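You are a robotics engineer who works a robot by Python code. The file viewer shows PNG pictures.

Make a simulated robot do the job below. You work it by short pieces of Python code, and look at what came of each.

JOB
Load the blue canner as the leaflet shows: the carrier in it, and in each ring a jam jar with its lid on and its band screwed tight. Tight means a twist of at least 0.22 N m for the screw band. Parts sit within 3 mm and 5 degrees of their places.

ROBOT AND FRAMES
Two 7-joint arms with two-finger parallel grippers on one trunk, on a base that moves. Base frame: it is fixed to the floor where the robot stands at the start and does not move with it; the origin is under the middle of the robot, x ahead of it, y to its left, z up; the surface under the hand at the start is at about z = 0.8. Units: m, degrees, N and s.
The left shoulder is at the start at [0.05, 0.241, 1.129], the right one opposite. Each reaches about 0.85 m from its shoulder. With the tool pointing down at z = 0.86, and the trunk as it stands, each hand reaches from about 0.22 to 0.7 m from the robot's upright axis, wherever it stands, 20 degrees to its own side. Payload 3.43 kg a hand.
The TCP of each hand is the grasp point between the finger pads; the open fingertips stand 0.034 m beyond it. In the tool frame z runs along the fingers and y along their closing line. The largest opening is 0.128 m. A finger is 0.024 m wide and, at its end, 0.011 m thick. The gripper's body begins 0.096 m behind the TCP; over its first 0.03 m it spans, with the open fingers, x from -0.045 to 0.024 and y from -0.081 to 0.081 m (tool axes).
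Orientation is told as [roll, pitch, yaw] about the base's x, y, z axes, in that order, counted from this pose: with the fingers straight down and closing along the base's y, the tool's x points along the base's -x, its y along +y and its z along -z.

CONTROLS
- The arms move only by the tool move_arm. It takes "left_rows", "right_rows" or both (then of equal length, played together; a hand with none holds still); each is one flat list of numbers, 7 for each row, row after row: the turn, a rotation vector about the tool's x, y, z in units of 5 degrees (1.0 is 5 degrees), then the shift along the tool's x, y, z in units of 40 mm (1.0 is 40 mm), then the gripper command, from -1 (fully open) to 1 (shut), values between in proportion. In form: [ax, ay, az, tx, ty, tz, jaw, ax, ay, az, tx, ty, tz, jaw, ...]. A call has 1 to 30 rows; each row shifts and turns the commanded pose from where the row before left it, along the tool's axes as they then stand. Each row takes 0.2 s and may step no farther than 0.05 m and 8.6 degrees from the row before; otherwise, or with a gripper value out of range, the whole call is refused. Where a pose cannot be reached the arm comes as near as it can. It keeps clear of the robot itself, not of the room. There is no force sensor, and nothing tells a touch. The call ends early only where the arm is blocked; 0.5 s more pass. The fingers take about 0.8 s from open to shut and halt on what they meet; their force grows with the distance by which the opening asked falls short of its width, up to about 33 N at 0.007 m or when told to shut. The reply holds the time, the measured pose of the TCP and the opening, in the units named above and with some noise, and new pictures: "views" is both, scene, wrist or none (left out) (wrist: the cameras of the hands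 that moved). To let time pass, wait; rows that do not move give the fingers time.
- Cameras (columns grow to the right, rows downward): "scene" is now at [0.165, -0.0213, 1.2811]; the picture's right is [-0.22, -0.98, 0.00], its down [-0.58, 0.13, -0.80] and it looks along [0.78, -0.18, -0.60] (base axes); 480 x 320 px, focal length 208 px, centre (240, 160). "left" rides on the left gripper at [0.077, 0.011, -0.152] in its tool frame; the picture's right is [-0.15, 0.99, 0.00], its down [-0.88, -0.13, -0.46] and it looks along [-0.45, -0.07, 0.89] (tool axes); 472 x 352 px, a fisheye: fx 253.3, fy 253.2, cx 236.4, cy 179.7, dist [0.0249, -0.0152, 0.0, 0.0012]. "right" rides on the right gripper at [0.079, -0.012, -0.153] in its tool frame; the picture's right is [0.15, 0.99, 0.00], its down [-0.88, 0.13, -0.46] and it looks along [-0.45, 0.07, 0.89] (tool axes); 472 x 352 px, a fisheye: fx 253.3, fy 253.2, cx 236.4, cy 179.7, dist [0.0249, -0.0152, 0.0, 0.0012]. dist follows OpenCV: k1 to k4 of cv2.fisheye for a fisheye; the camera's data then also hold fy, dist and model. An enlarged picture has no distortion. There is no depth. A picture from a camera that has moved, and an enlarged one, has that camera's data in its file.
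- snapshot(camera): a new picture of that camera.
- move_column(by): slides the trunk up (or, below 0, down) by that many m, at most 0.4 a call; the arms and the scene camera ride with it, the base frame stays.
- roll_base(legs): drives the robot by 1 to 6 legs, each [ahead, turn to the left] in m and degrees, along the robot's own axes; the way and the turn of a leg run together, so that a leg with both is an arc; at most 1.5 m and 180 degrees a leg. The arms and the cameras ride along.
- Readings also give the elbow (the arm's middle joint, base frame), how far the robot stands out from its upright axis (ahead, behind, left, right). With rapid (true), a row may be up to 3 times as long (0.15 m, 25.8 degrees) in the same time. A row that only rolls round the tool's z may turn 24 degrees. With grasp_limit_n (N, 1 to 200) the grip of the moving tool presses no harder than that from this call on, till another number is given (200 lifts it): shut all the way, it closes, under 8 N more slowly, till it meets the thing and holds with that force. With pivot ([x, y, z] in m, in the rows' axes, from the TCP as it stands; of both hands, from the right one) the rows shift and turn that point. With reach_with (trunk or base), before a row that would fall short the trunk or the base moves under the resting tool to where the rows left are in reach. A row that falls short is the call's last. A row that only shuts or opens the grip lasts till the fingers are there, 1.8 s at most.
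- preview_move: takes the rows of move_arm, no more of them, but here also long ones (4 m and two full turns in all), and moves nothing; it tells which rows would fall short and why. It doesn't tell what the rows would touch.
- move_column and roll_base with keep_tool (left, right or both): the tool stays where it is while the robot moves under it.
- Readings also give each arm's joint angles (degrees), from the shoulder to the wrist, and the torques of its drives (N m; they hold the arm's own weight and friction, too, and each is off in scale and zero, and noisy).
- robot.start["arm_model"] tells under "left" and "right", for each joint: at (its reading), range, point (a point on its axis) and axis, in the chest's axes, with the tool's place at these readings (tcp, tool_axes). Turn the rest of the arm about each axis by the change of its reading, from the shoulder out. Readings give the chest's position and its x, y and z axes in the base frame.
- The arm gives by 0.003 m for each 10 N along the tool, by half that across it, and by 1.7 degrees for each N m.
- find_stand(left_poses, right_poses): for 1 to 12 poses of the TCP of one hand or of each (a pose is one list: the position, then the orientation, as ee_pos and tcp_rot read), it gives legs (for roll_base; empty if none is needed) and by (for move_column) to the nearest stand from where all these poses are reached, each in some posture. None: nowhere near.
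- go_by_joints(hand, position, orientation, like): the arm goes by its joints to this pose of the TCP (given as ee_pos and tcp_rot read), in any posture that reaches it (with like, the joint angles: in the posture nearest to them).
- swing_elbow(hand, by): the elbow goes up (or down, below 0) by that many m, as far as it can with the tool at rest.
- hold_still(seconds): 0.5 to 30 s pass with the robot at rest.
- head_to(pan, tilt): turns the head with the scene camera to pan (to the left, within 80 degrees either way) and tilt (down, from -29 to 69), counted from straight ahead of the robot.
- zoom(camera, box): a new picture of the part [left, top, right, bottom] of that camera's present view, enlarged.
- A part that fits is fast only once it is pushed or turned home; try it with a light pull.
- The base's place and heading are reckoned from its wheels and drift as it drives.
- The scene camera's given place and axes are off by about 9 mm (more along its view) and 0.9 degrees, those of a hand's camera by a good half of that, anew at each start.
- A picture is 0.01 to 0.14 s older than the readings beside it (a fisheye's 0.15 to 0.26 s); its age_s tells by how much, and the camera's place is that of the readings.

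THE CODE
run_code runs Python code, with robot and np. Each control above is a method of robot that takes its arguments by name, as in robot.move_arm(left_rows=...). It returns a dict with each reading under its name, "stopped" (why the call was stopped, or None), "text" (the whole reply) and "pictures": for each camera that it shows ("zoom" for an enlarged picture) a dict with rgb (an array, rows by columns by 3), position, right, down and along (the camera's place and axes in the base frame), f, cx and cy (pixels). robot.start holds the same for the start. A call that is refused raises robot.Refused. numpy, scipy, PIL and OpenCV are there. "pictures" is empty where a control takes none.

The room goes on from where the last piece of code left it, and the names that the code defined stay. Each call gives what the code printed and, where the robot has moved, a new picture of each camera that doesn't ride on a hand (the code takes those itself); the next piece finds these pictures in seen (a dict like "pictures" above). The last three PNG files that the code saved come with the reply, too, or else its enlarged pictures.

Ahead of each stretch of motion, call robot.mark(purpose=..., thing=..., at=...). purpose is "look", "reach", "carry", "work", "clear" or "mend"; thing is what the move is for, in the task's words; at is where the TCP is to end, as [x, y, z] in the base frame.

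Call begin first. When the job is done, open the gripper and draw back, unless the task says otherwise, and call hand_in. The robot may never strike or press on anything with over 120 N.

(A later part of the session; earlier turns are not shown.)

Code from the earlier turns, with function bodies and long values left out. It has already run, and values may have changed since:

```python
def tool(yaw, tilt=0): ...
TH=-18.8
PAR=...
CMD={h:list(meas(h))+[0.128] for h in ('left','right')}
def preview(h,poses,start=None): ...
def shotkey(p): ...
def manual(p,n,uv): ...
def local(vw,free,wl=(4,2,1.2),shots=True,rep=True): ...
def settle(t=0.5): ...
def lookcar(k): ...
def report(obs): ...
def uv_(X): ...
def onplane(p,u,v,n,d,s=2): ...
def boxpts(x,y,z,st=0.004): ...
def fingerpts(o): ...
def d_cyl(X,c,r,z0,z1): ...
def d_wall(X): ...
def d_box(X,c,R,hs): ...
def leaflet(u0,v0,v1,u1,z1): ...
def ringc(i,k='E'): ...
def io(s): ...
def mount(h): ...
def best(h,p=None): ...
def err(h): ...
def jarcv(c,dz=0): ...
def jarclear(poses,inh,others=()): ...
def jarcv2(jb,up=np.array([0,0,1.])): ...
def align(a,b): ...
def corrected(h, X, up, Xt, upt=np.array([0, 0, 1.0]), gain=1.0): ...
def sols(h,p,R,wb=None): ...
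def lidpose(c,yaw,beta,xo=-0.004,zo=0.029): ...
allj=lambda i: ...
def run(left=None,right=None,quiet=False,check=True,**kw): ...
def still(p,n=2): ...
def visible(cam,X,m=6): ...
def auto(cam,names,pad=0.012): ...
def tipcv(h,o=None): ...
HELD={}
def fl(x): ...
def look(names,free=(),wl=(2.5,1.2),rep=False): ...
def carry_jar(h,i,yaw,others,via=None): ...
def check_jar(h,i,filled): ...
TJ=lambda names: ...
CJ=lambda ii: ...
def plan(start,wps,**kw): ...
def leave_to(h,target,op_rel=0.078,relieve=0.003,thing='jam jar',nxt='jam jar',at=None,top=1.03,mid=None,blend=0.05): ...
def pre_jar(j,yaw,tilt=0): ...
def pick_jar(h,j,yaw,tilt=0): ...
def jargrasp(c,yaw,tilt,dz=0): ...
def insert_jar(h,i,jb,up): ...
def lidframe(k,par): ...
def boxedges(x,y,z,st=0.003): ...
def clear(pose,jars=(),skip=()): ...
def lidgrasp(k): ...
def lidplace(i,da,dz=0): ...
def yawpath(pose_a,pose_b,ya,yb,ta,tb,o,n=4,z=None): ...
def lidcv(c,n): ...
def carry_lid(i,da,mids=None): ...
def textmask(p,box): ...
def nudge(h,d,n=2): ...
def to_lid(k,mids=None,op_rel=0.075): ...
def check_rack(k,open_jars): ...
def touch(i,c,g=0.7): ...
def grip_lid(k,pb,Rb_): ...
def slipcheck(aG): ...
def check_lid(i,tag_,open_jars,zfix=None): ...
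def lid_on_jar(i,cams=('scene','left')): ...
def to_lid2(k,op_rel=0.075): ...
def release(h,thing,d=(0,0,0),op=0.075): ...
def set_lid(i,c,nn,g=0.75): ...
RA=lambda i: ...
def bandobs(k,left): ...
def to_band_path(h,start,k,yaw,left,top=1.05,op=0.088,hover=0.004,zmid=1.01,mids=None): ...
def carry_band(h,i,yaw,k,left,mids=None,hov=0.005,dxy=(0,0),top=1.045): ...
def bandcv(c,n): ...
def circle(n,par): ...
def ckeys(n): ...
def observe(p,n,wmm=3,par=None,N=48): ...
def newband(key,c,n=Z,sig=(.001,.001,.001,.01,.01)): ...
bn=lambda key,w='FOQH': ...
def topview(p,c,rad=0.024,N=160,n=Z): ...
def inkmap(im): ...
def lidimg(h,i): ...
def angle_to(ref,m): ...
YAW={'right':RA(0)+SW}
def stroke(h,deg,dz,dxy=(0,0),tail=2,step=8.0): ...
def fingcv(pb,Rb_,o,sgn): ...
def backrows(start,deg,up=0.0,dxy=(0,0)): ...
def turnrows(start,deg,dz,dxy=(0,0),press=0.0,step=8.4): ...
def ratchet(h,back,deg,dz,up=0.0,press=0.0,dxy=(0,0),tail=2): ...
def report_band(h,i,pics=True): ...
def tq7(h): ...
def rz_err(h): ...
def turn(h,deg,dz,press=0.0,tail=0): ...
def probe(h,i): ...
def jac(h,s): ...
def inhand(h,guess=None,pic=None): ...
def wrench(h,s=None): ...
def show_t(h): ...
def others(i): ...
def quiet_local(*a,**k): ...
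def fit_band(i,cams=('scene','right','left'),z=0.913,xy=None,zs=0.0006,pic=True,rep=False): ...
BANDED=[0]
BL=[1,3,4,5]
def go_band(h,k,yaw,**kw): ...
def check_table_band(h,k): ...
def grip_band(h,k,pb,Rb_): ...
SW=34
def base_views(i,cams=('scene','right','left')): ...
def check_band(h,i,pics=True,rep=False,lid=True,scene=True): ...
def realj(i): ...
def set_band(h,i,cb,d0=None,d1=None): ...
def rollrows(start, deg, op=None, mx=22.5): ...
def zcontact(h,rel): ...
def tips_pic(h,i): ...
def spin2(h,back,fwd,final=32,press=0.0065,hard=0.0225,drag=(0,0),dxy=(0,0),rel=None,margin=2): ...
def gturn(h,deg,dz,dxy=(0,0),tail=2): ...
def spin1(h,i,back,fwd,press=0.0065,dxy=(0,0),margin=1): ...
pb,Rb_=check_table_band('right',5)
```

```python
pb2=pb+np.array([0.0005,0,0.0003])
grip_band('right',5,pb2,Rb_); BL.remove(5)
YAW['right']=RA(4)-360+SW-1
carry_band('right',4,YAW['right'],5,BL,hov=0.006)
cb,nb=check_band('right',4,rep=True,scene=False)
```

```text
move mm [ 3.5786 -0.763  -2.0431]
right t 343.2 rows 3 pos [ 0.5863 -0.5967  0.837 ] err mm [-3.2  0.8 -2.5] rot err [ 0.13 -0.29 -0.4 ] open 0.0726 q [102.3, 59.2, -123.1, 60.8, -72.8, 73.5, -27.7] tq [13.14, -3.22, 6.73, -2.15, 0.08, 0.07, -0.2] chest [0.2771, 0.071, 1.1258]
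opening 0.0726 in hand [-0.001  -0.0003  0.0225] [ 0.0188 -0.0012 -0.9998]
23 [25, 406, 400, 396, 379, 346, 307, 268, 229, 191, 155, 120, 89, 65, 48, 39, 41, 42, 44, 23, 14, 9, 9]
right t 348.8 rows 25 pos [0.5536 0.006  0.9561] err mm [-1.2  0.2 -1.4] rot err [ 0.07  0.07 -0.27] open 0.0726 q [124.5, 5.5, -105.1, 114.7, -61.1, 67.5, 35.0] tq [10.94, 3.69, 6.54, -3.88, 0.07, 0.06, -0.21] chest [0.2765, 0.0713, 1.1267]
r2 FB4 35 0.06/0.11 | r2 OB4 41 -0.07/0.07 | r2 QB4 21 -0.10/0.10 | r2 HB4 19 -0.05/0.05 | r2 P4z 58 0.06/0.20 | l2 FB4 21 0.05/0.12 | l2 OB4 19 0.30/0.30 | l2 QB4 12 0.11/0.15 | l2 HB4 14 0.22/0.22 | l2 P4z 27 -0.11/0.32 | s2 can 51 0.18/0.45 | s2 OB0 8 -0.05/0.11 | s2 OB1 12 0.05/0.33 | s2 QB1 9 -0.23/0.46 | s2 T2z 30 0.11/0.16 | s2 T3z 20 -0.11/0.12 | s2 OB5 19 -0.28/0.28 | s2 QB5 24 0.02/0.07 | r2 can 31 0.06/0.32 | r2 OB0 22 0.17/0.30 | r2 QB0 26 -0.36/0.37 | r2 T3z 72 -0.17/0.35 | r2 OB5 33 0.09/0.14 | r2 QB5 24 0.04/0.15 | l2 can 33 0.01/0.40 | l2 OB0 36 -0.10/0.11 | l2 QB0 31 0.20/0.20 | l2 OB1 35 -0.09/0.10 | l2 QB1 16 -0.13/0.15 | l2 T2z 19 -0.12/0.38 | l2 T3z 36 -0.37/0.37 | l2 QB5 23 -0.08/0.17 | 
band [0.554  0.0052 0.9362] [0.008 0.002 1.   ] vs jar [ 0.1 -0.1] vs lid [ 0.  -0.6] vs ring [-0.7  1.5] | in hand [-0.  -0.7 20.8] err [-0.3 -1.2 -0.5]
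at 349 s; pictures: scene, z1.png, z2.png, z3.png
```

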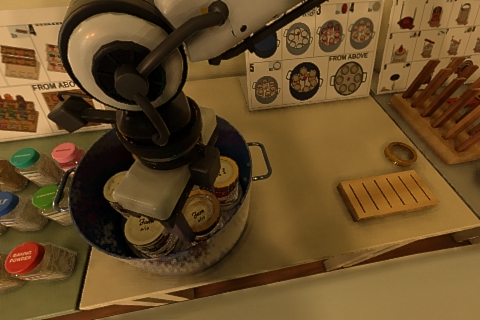

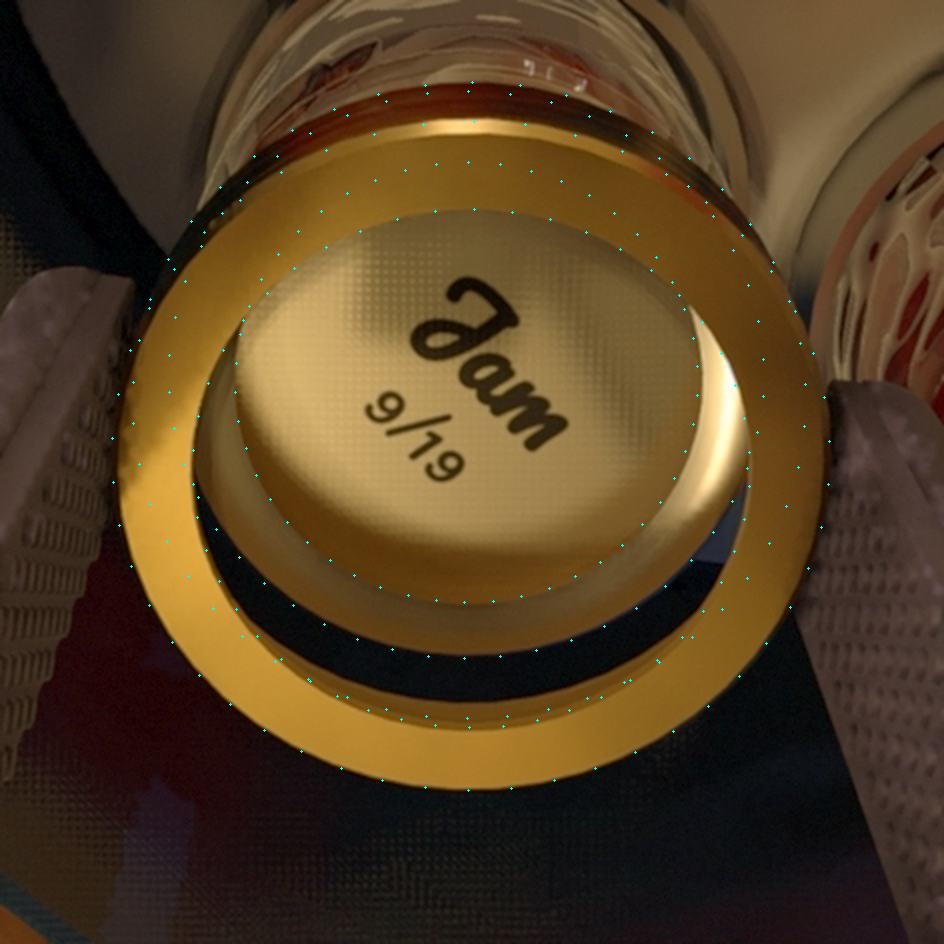

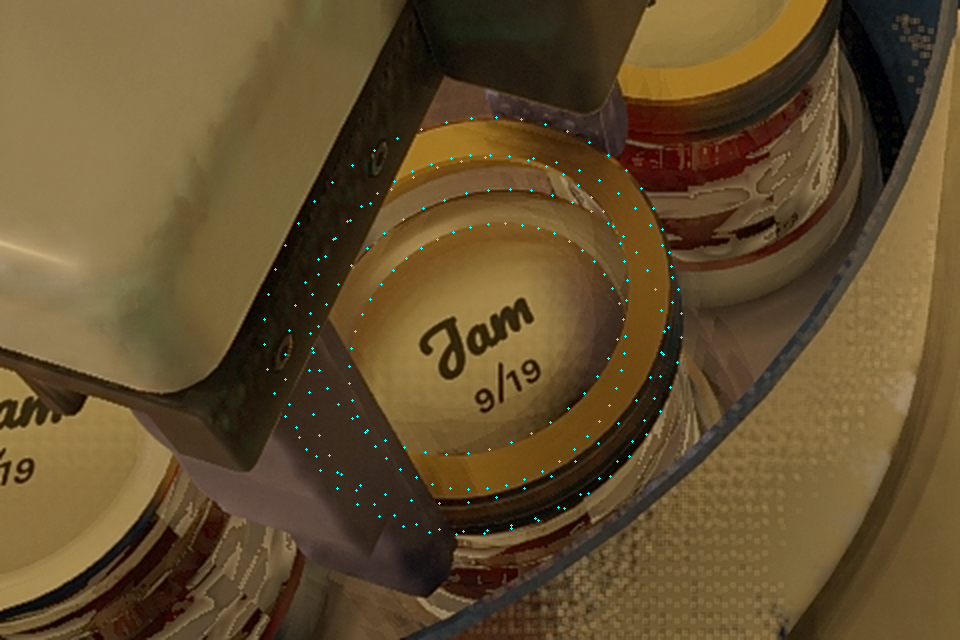

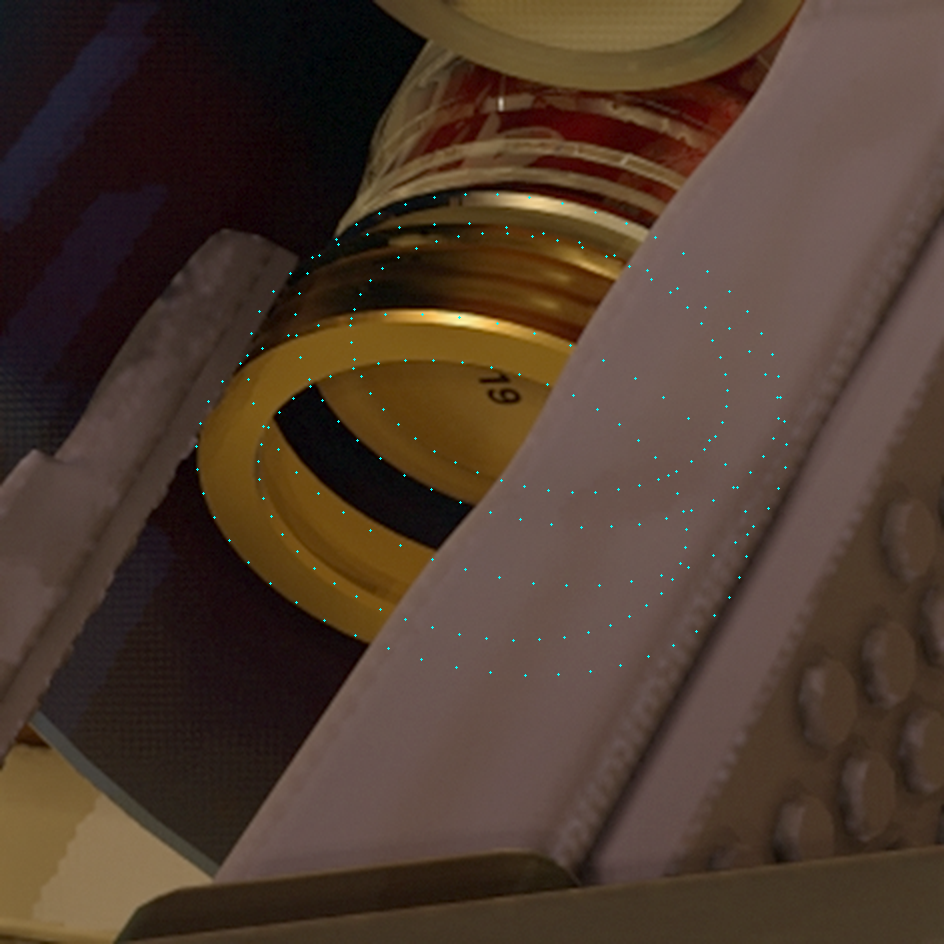

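```python
HELD['right']=(np.array([-0.0001,-0.0007,0.0208]),HELD['right'][1])
c0,R,o=CMD['right']; d=np.array([0.0,0.0004,-0.006]); run(right=still([(c0+0.6*d,R,o),(c0+d,R,o)],2)); cb,nb=check_band('right',4)
```

```text
right t 349.7 rows 4 pos [0.5537 0.0058 0.9512] err mm [-1.1 -0.4 -0.3] rot err [ 0.14  0.14 -0.37] open 0.0726 q [124.1, 5.2, -105.7, 114.8, -61.8, 66.8, 35.3] tq [10.96, 4.57, 6.67, -3.54, 0.01, 0.05, -0.13] chest [0.2765, 0.0712, 1.1267]
band [0.5544 0.0058 0.9301] [0.006 0.001 1.   ] vs jar [0.5 0.5] vs lid [ 0.4 -0.1] vs ring [-0.3  2.1] | in hand [-0.1 -0.6 20.9] err [ 0.1 -1.  -0.6]
at 350 s; pictures: scene, z1.png, z2.png, z3.png
```

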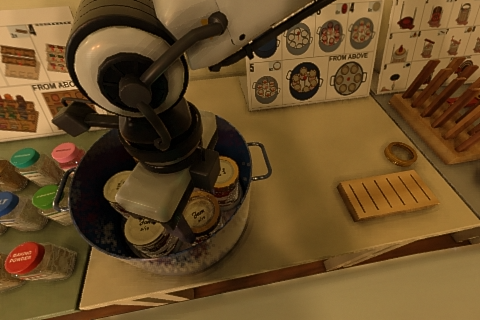

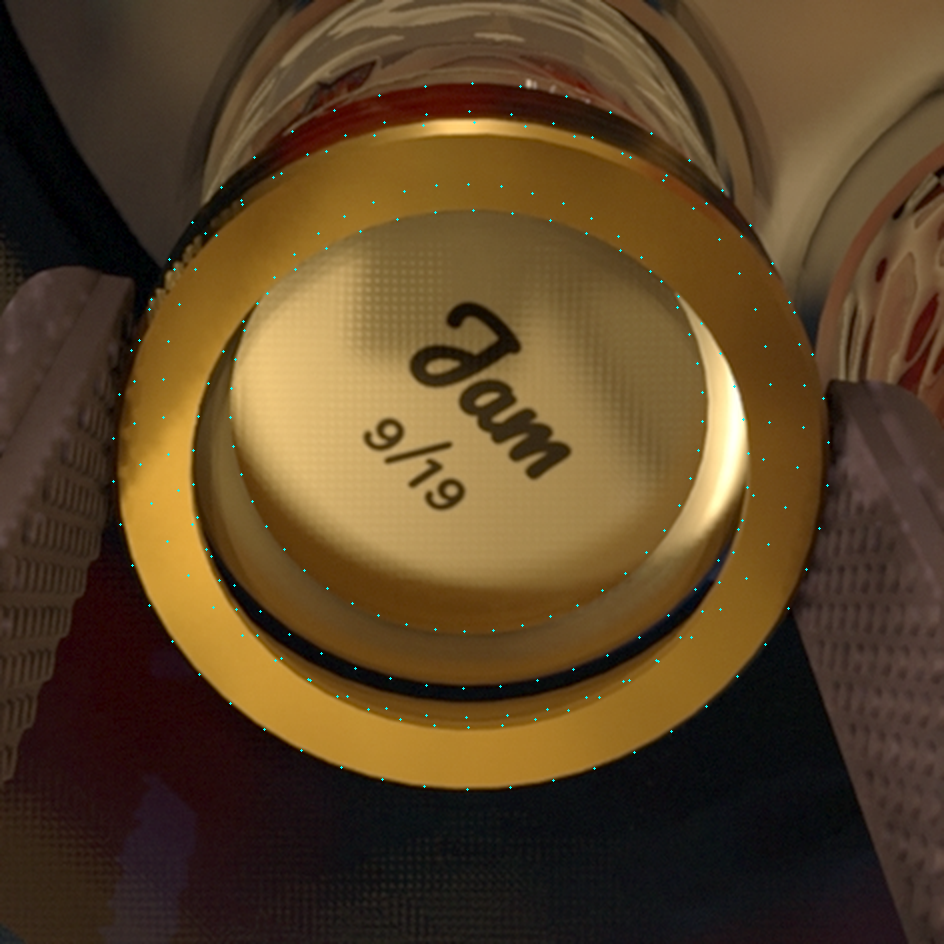

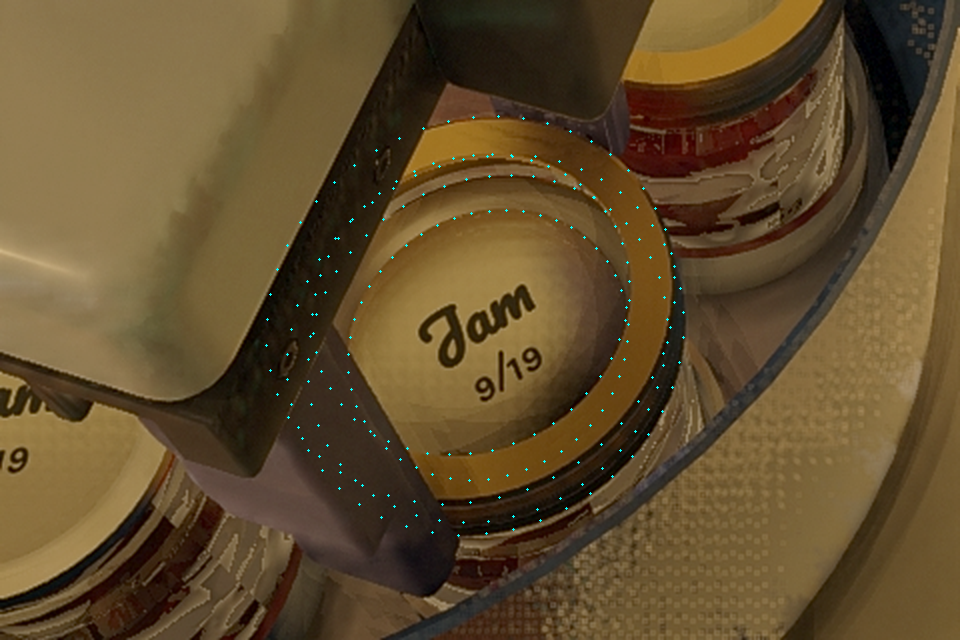

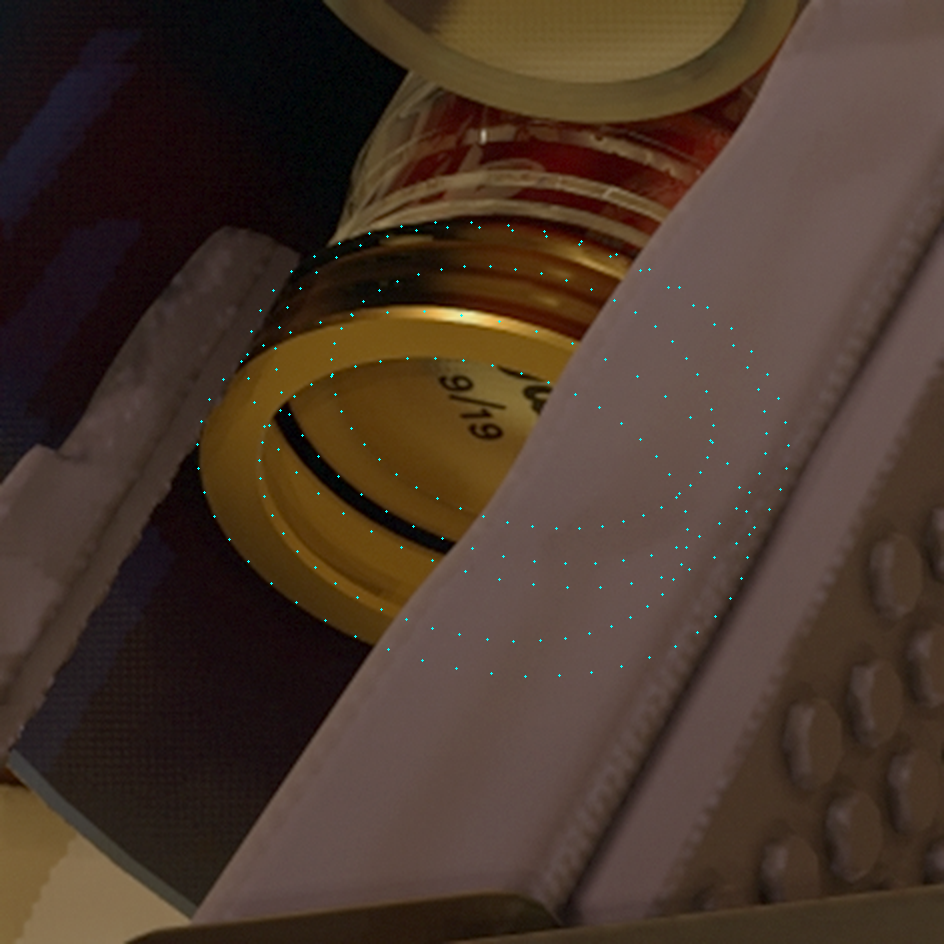

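```python
h='right'; set_band(h,4,cb)
gturn(h,66,0.001,(0.0005,-0.001)); cb,nb=check_band(h,4,lid=False); PAR['L4z'][:2]=cb[:2]; probe(h,4)
```

```text
lower 14.5 shift [-0.4554 -0.0556] [-0.4656 -0.2434]
right t 351.0 rows 6 pos [0.5549 0.0051 0.938 ] err mm [ 0.6 -0.9  1. ] rot err [ 0.07  0.07 -0.37] open 0.0726 q [123.1, 4.6, -106.9, 115.2, -63.3, 65.5, 36.2] tq [9.6, 2.6, 4.61, -3.0, -0.06, -0.22, -0.13] chest [0.2761, 0.0712, 1.1269]
band top by reading 0.9172
right t 353.1 rows 10 pos [0.5548 0.0057 0.9385] err mm [0.1 0.8 2.5] rot err [ 0.06 -0.13 -0.17] open 0.0726 q [133.8, 0.5, -115.2, 115.5, -53.1, 55.2, 95.0] tq [8.21, 3.13, 2.19, -1.86, -0.01, -0.09, -0.11] chest [0.2761, 0.0713, 1.127]
band [0.5545 0.0053 0.918 ] [0.004 0.004 1.   ] vs jar [ 0.6 -0.1] vs lid [ 0.6 -0.6] vs ring [-0.2  1.6] | in hand [-0.1 -0.8 20.8] err [-0.5 -0.3  2.8]
turn 66 lid 1.0 rel 65.0 tq7 -0.11 rz -0.17 dz 2.5 z 0.9385
at 353 s; pictures: scene, z1.png, z2.png, z3.png
```

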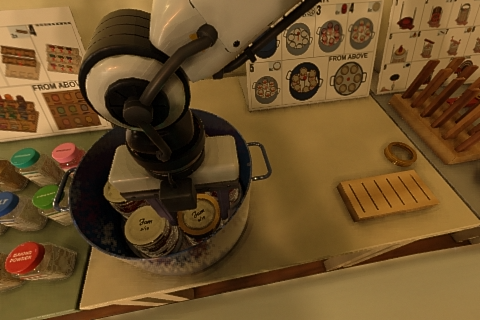

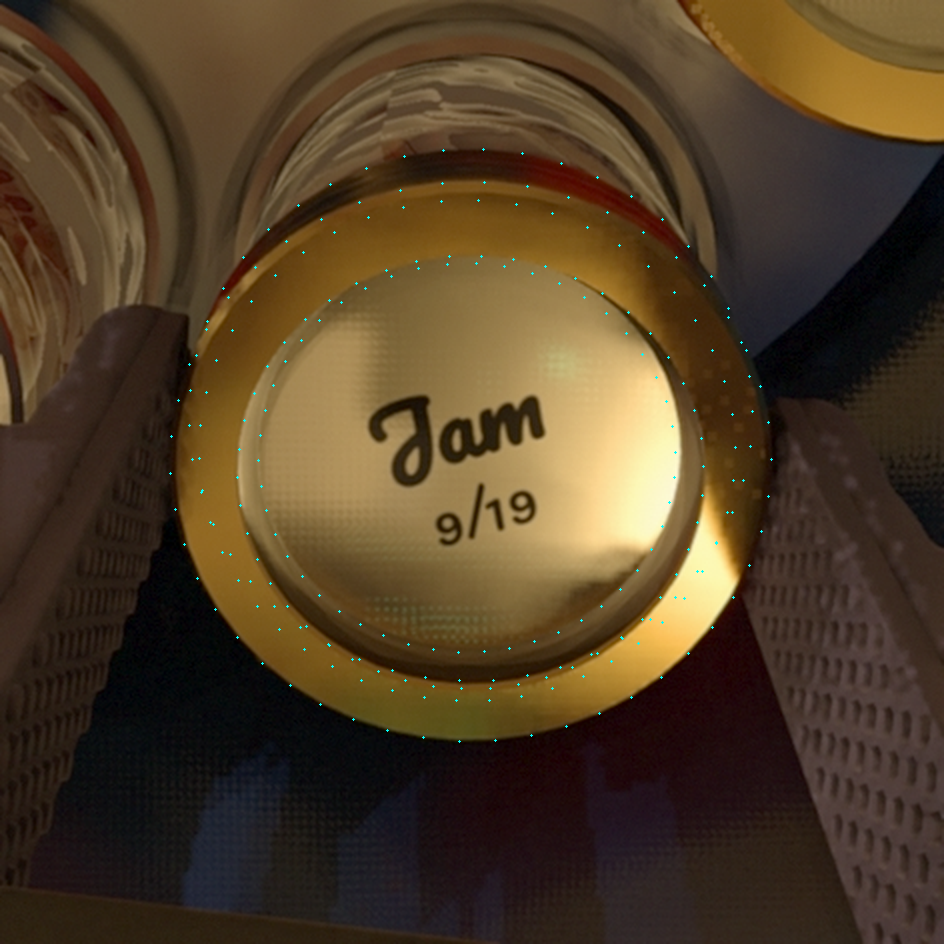

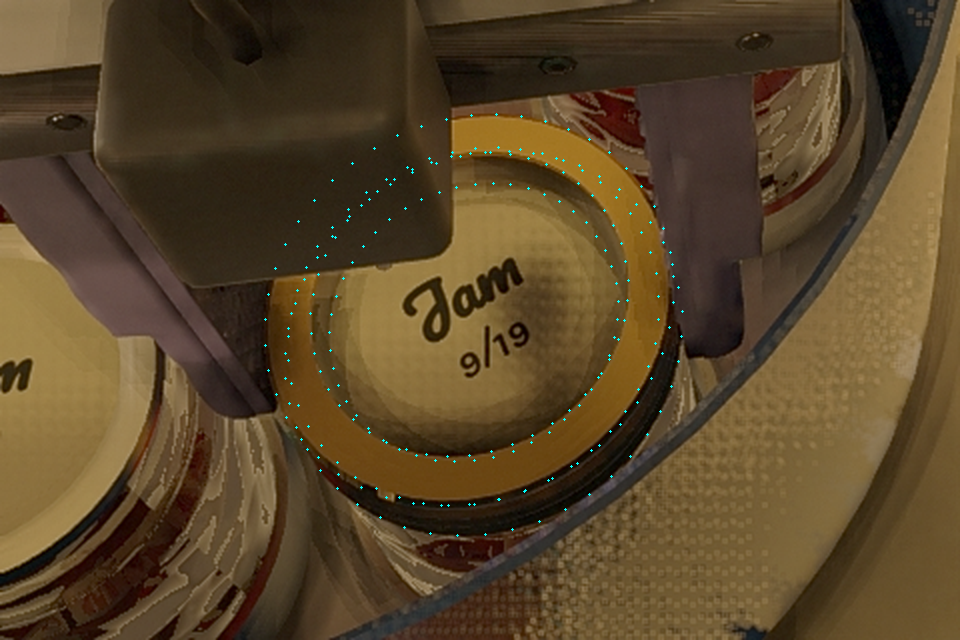

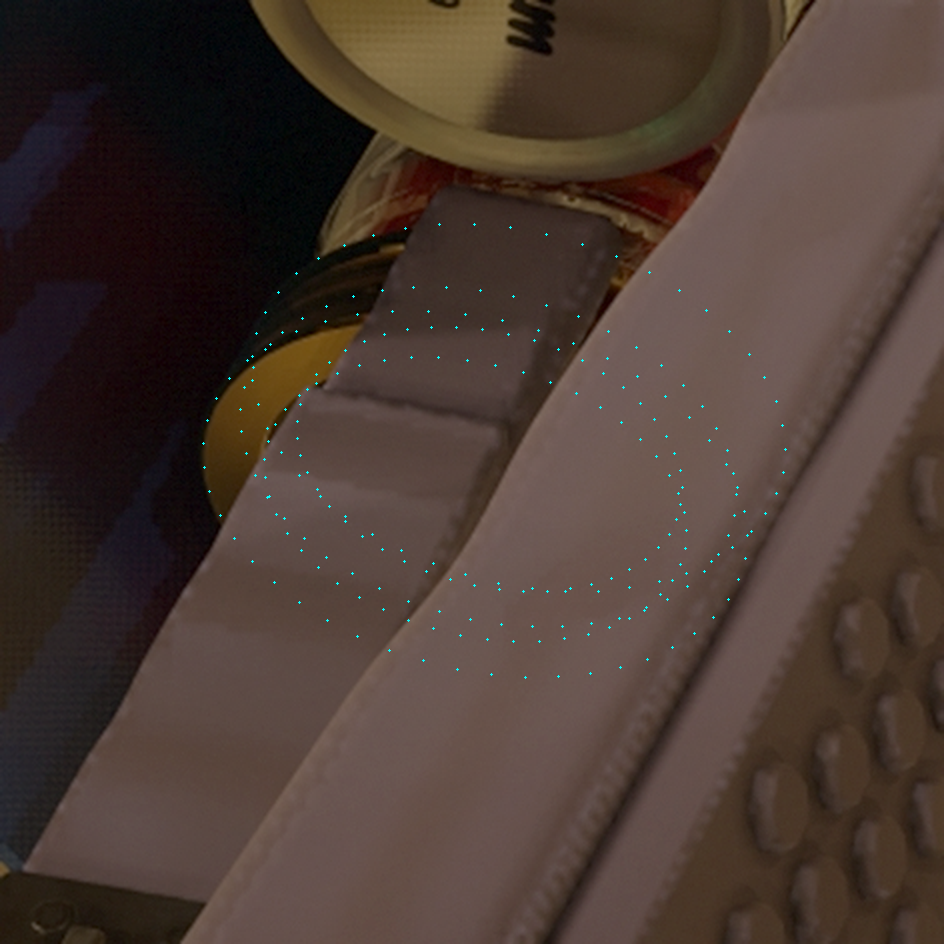

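```python
spin1('right',4,180,206); la=probe('right',4); tips_pic('right',4)
```

```text
27 [6, 2, 2, 6, 17, 18, 18, 11, 8, 8, 8, 12, 16, 16, 15, 15, 12, 8, 8, 7, 9, 15, 16, 13, 15, 11, 9]
right t 359.4 rows 29 pos [0.5551 0.0071 0.949 ] err mm [0.4 2.1 3.8] rot err [ 0.14 -0.01 -0.07] open 0.0546 q [137.2, 0.1, -116.0, 114.6, -48.3, 54.7, 117.4] tq [7.07, 1.36, 0.79, -2.34, -0.34, 0.12, -0.16] chest [0.2764, 0.071, 1.1252]
turn 272 lid 2.75 rel 269.25 tq7 -0.16 rz -0.07 dz 3.8 z 0.949
at 359 s; pictures: scene, z1.png, z2.png
```

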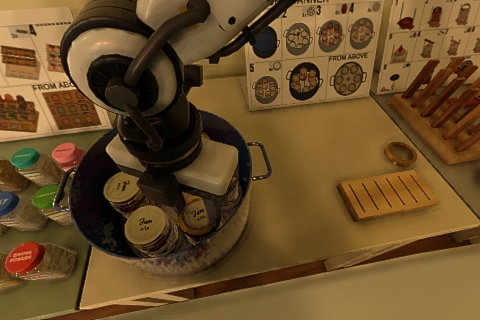

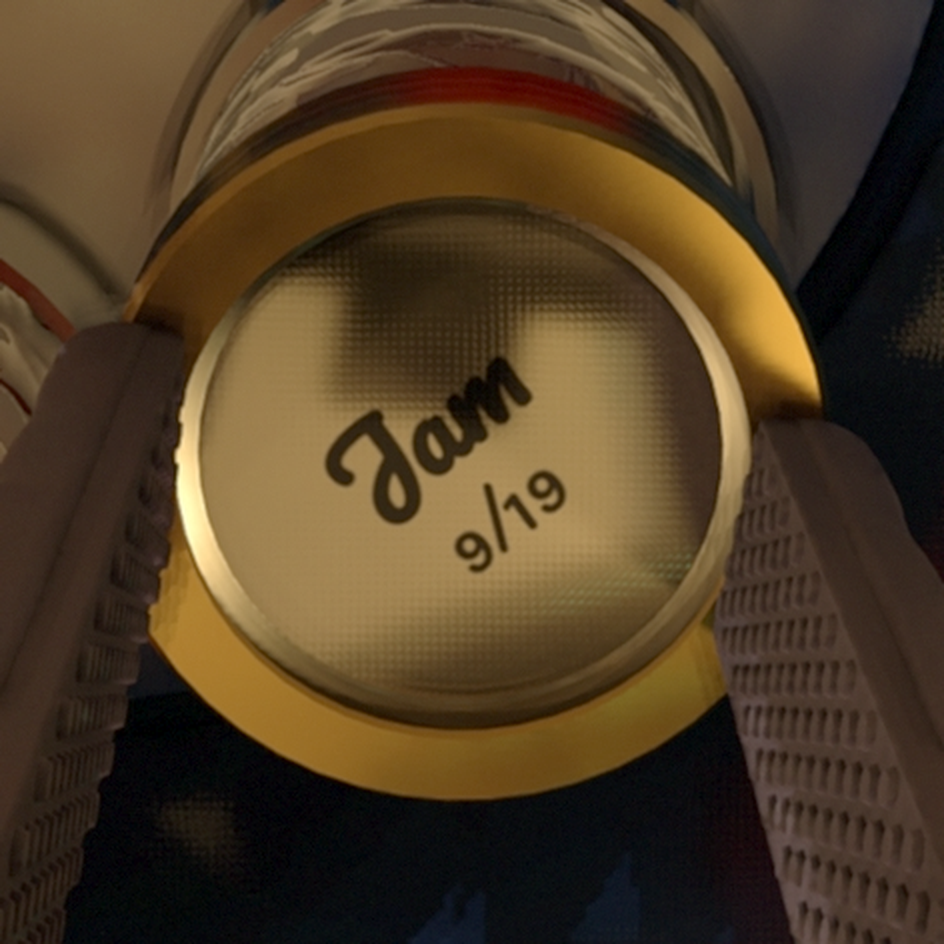

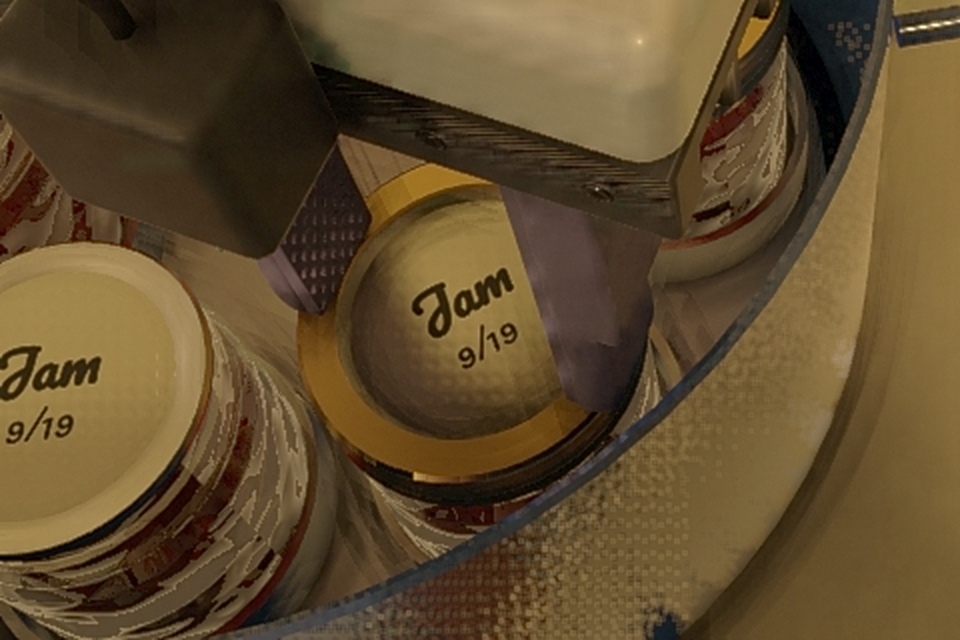

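```python
spin2('right',215,173,final=34,hard=0.021,rel=269,dxy=(0.0,-0.0005)); probe('right',4); tips_pic('right',4)
```

```text
31 [8, 8, 11, 18, 29, 23, 14, 8, 7, 7, 9, 15, 19, 19, 18, 14, 9, 7, 7, 9, 13, 22, 28, 21, 20, 19, 18, 15, 13, 11, 10]
right t 366.3 rows 0 pos [0.557  0.0061 0.947 ] err mm [ 2.3  1.6 21.4] rot err [-0.09 -0.44  0.83] open 0.0545 q [132.9, 1.4, -113.3, 114.5, -53.8, 57.8, 112.4] tq [-3.23, -9.69, -8.2, 6.96, 0.31, -1.27, 0.34] chest [0.275, 0.0714, 1.1262]
366.3 tq7 0.34 rz 0.83 j7 112.4 [  4.77   2.39 -76.61   0.48   0.44  -0.53] 0.0545 dz 21.4
366.8 tq7 0.17 rz 0.63 j7 112.6 [  4.57   2.46 -76.04   0.43   0.47  -0.36] 0.0545 dz 21.4
turn 479 lid 21.75 rel 457.25 tq7 0.17 rz 0.63 dz 21.4 z 0.947
at 367 s; pictures: scene, z1.png, z2.png
```

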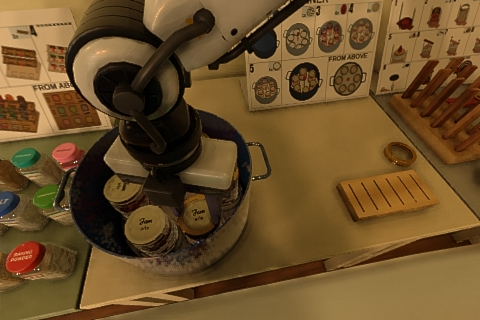

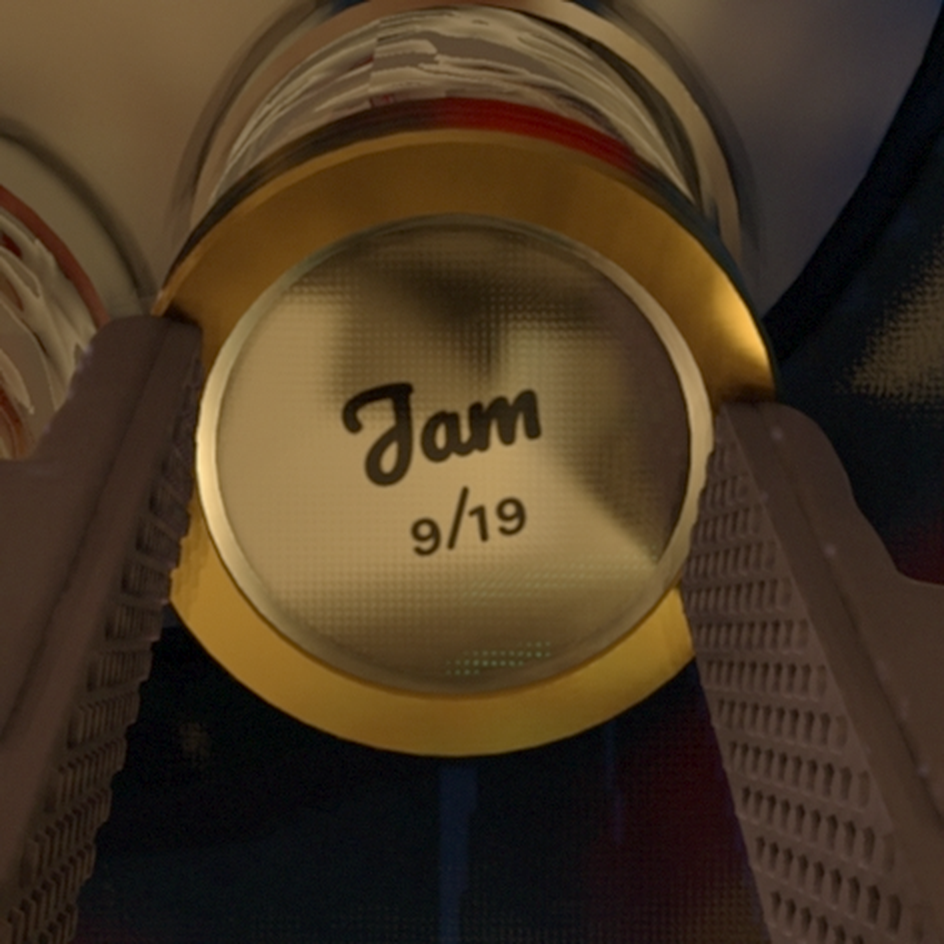

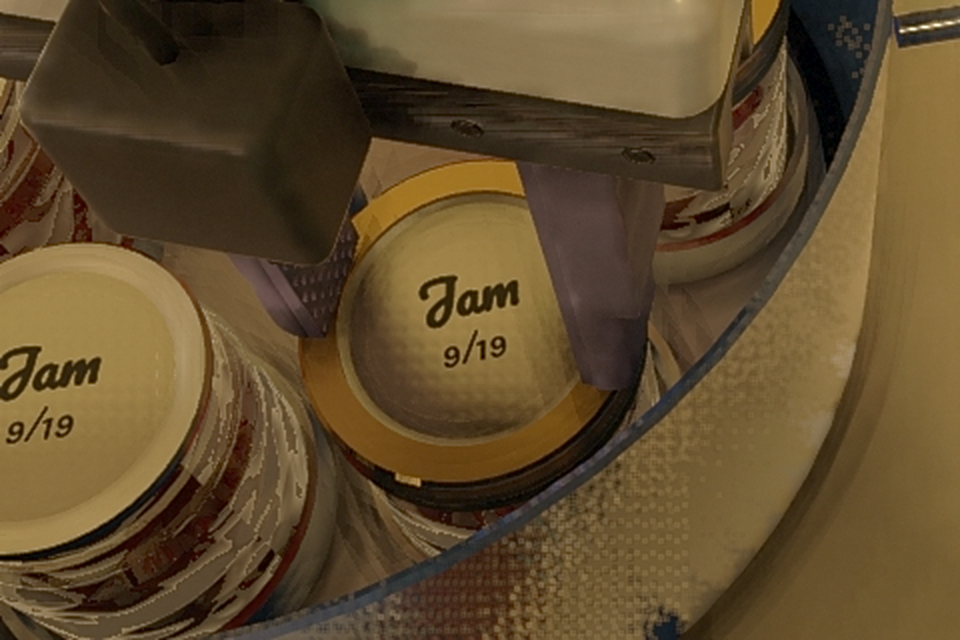

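```python
fit_band(4,cams=('right','scene'),pic=False); BANDED.append(4)
h='right'; c0,R,o=CMD[h]; print(YAW[h]-TH)
xy=ringc(3,'F')[:2]; g=np.r_[PAR['b1'][:2],0.838]
for yb,y0,y1,y2 in [(-175,-176,-60,-200),(-175,-176,-60,-160),(-175,-176,0,-120),(-30,5,-62,-200),(-30,5,-62,-140)]:
    P=[(np.r_[c0[:2],1.03],R,o),(np.r_[g[:2],1.0],tool(TH+yb),o),(g,tool(TH+yb),o),(np.r_[g[:2],1.02],tool(TH+yb),o),(np.r_[xy,1.045],tool(TH+y0),o),(np.r_[xy,0.937],tool(TH+y0),o),(np.r_[xy,0.935],tool(TH+y0-66),o),(np.r_[xy,0.955],tool(TH+y0-66),o)]
    P+=[(np.r_[xy,0.955],tool(TH+y),o) for y in np.linspace(y0-66,y1,4)[1:]]+[(np.r_[xy,0.945],tool(TH+y),o) for y in np.linspace(y1,y2,5)]+[(np.r_[xy,z],tool(TH+y2),o) for z in (0.935,0.93,0.925,0.92)]
    print(yb,y0,y1,y2,len(P),preview(h,P)[:330])
for y in (-180,-160,-140,-60,-40,-20): print(y,clear((g,tool(TH+y),0.088),skip=('table',)))
```

```text
band 4 [0.5559 0.0061 0.9118] [ 0.001 -0.002  1.   ] vs ring [1.2 2.4]
-200.33292466313327
-175 -176 -60 -200 20 every row is in reach
-175 -176 -60 -160 20 every row is in reach
-175 -176 0 -120 20 every row is in reach
-30 5 -62 -200 20 every row is in reach
-30 5 -62 -140 20 every row is in reach
-180 {}
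-160 {'rack': 28}
-140 {'rack': 13}
-60 {'rack': 32}
-40 {}
-20 {}
at 367 s; pictures: scene, 2182_zoom.png, 2183_zoom.png, 2184_zoom.png
```

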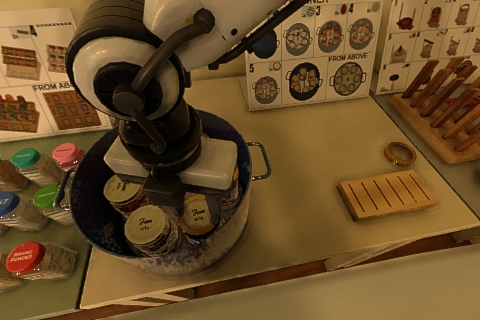

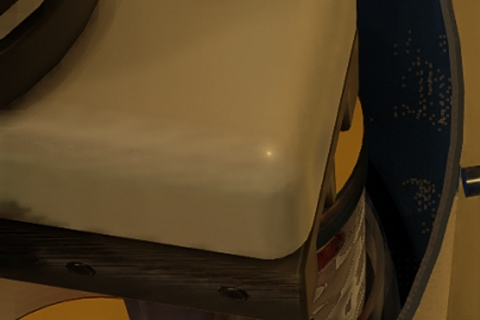

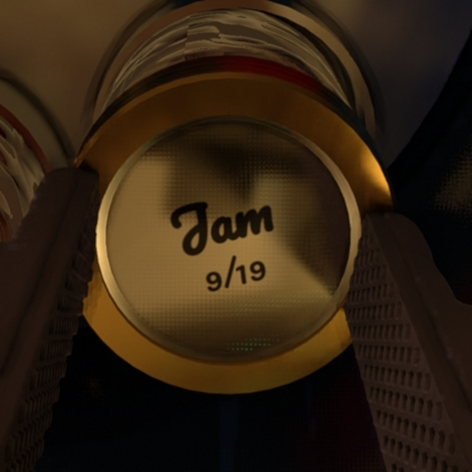

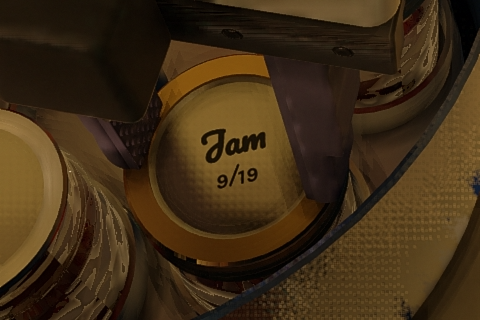

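```python
go_band('right',1,-50,top=1.035,zmid=1.0)
fit_band(4,cams=('scene','left'),pic=False)
pb,Rb_=check_table_band('right',1)
base_views(3,('scene','left')); lid_on_jar(3)
```

```text
28 [8, 13, 25, 39, 38, 38, 35, 33, 35, 99, 99, 99, 99, 99, 99, 99, 99, 99, 99, 99, 99, 99, 99, 99, 99, 99, 99, 99]
right t 373.0 rows 30 pos [ 0.4896 -0.5409  0.8399] err mm [-5.9 -0.7 -1.6] rot err [-0.19 -0.07 -0.6 ] open 0.0884 q [107.2, 82.3, -118.6, 94.3, -88.8, 78.2, -118.3] tq [7.95, -4.65, 8.23, -0.18, 0.01, -0.04, -0.12] chest [0.2782, 0.071, 1.1281]
band 4 [0.5537 0.0044 0.9132] [0.    0.002 1.   ] vs ring [-1.   0.8]
band moved mm [ 0.0156 -1.3249]
band in hand [-0.0016  0.004   0.0242] err [-4.3769 -1.1714 -0.3378]
s2 U3z 32 -0.23/0.29 | s2 T3z 30 -0.25/0.25 | s2 P3z 60 0.24/0.24 | l2 U3z 26 -0.04/0.22 | l2 T3z 36 -0.17/0.17 | l2 P3z 67 0.02/0.24 | 
L3z [583.4642  90.0331 910.5356 -28.6791   5.1099] [0.1 0.1 0.1 5.  5.7]
lid 3 off jar mm [-0.0238  0.3155 -0.4144] [ 0.0287 -0.0051  0.9996]
at 373 s; pictures: scene, z2.png, z3.png, z1.png
```

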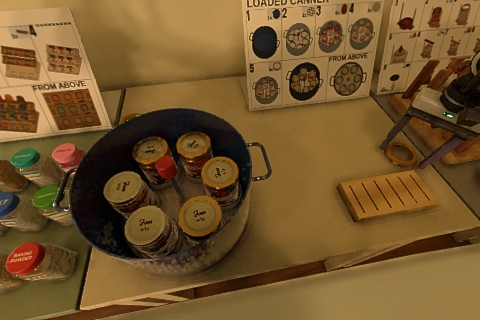

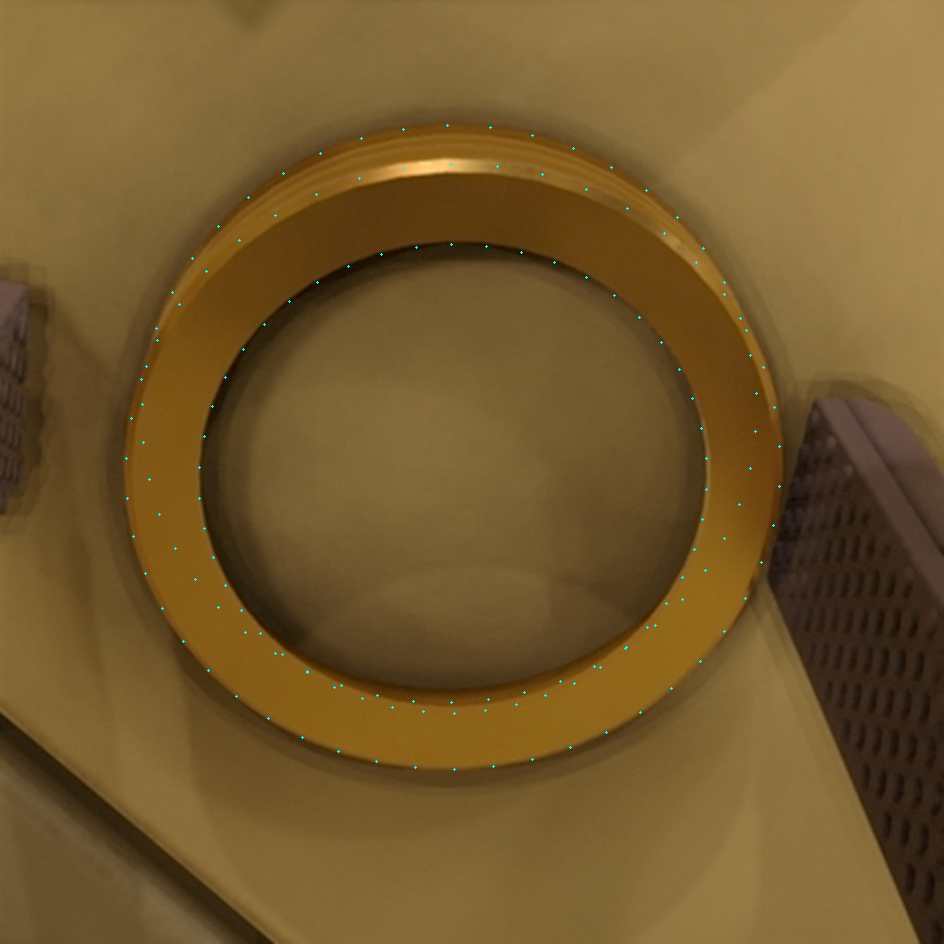

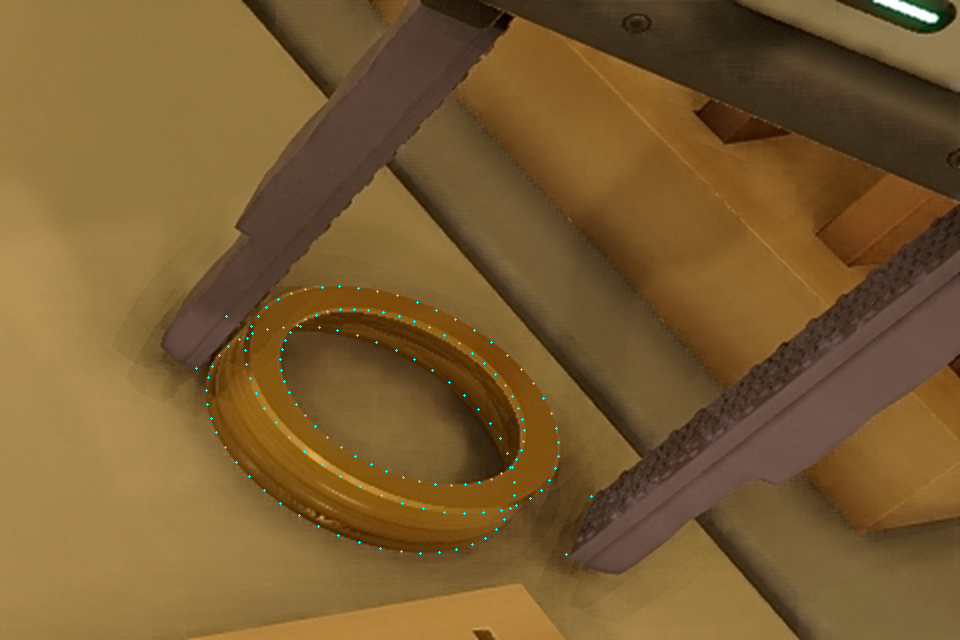

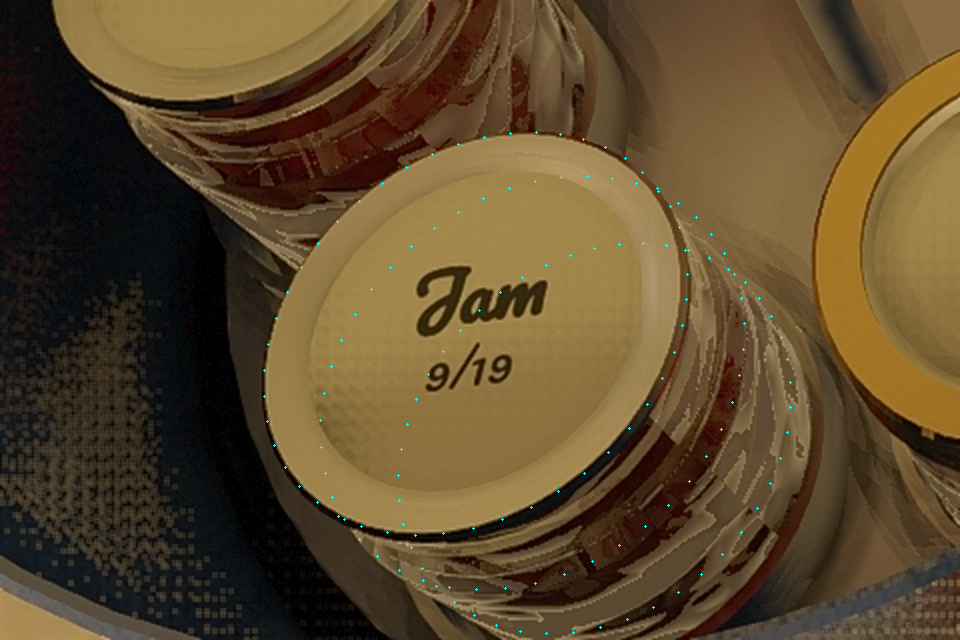

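```python
pb2=pb+np.array([0.0009,0,0.0002])
grip_band('right',1,pb2,Rb_); BL.remove(1)
YAW['right']=RA(3)-180+SW-1
carry_band('right',3,YAW['right'],1,BL,hov=0.0045,dxy=(0.0003,0.0003))
cb,nb=check_band('right',3,rep=True)
```

```text
move mm [ 4.0015  0.1271 -3.8617]
right t 374.9 rows 3 pos [ 0.4953 -0.5411  0.8359] err mm [-4.2 -1.  -1.7] rot err [-0.24 -0.2  -0.3 ] open 0.0709 q [106.4, 81.1, -118.7, 93.4, -88.4, 77.2, -118.4] tq [8.77, -5.01, 8.37, -0.45, 0.04, 0.06, -0.19] chest [0.2782, 0.071, 1.1281]
opening 0.0709 in hand [-0.0005 -0.0008  0.0216] [ 0.0229 -0.0101 -0.9997]
24 [378, 370, 364, 359, 343, 312, 274, 235, 196, 158, 122, 88, 62, 45, 37, 39, 41, 43, 38, 43, 24, 15, 10, 9]
right t 380.7 rows 26 pos [0.5839 0.0912 0.9533] err mm [ 0.4  0.3 -1.8] rot err [ 0.04 -0.22 -0.37] open 0.0709 q [116.1, -9.3, -98.2, 97.4, -65.5, 75.4, -82.0] tq [10.89, 4.75, 7.5, -3.28, 0.02, 0.12, -0.18] chest [0.276, 0.0713, 1.1266]
r2 FB3 35 -0.00/0.13 | r2 OB3 38 -0.40/0.40 | r2 QB3 21 -0.04/0.04 | r2 HB3 17 0.04/0.09 | r2 P3z 57 0.05/0.16 | s2 FB3 33 0.09/0.18 | s2 OB3 28 -0.03/0.12 | s2 QB3 22 -0.11/0.23 | s2 HB3 20 0.01/0.13 | s2 P3z 41 0.24/0.35 | l2 FB3 18 -0.02/0.06 | l2 OB3 15 0.12/0.17 | l2 QB3 22 0.03/0.22 | l2 HB3 13 0.11/0.15 | l2 P3z 45 0.04/0.25 | s2 can 61 0.26/0.46 | s2 OB0 35 -0.02/0.07 | s2 QB0 31 -0.09/0.15 | s2 OB1 15 -0.09/0.09 | s2 QB1 7 -0.10/0.27 | s2 OB4 39 -0.23/0.29 | s2 QB4 26 -0.14/0.15 | s2 OB5 38 -0.10/0.17 | s2 QB5 30 0.01/0.07 | r2 can 32 0.52/0.58 | r2 OB4 37 -0.34/0.34 | r2 QB4 24 -0.13/0.14 | r2 OB5 17 -0.02/0.06 | r2 QB5 21 0.12/0.15 | l2 can 35 0.21/0.41 | l2 OB0 36 -0.00/0.09 | l2 QB0 31 0.12/0.18 | l2 OB1 35 -0.03/0.10 | l2 QB1 16 -0.13/0.14 | l2 T2z 20 -0.09/0.38 | l2 OB4 11 -0.17/0.17 | l2 QB4 13 0.13/0.26 | l2 QB5 18 -0.28/0.29 | 
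band [0.5828 0.0899 0.9347] [-0.002  0.002  1.   ] vs jar [-0.7  0.2] vs lid [-0.6 -0.1] vs ring [-0.8 -2. ] | in hand [ 0.4 -0.6 18.8] err [-0.1 -0.5 -1.5]
at 381 s; pictures: scene, z1.png, z2.png, z3.png
```

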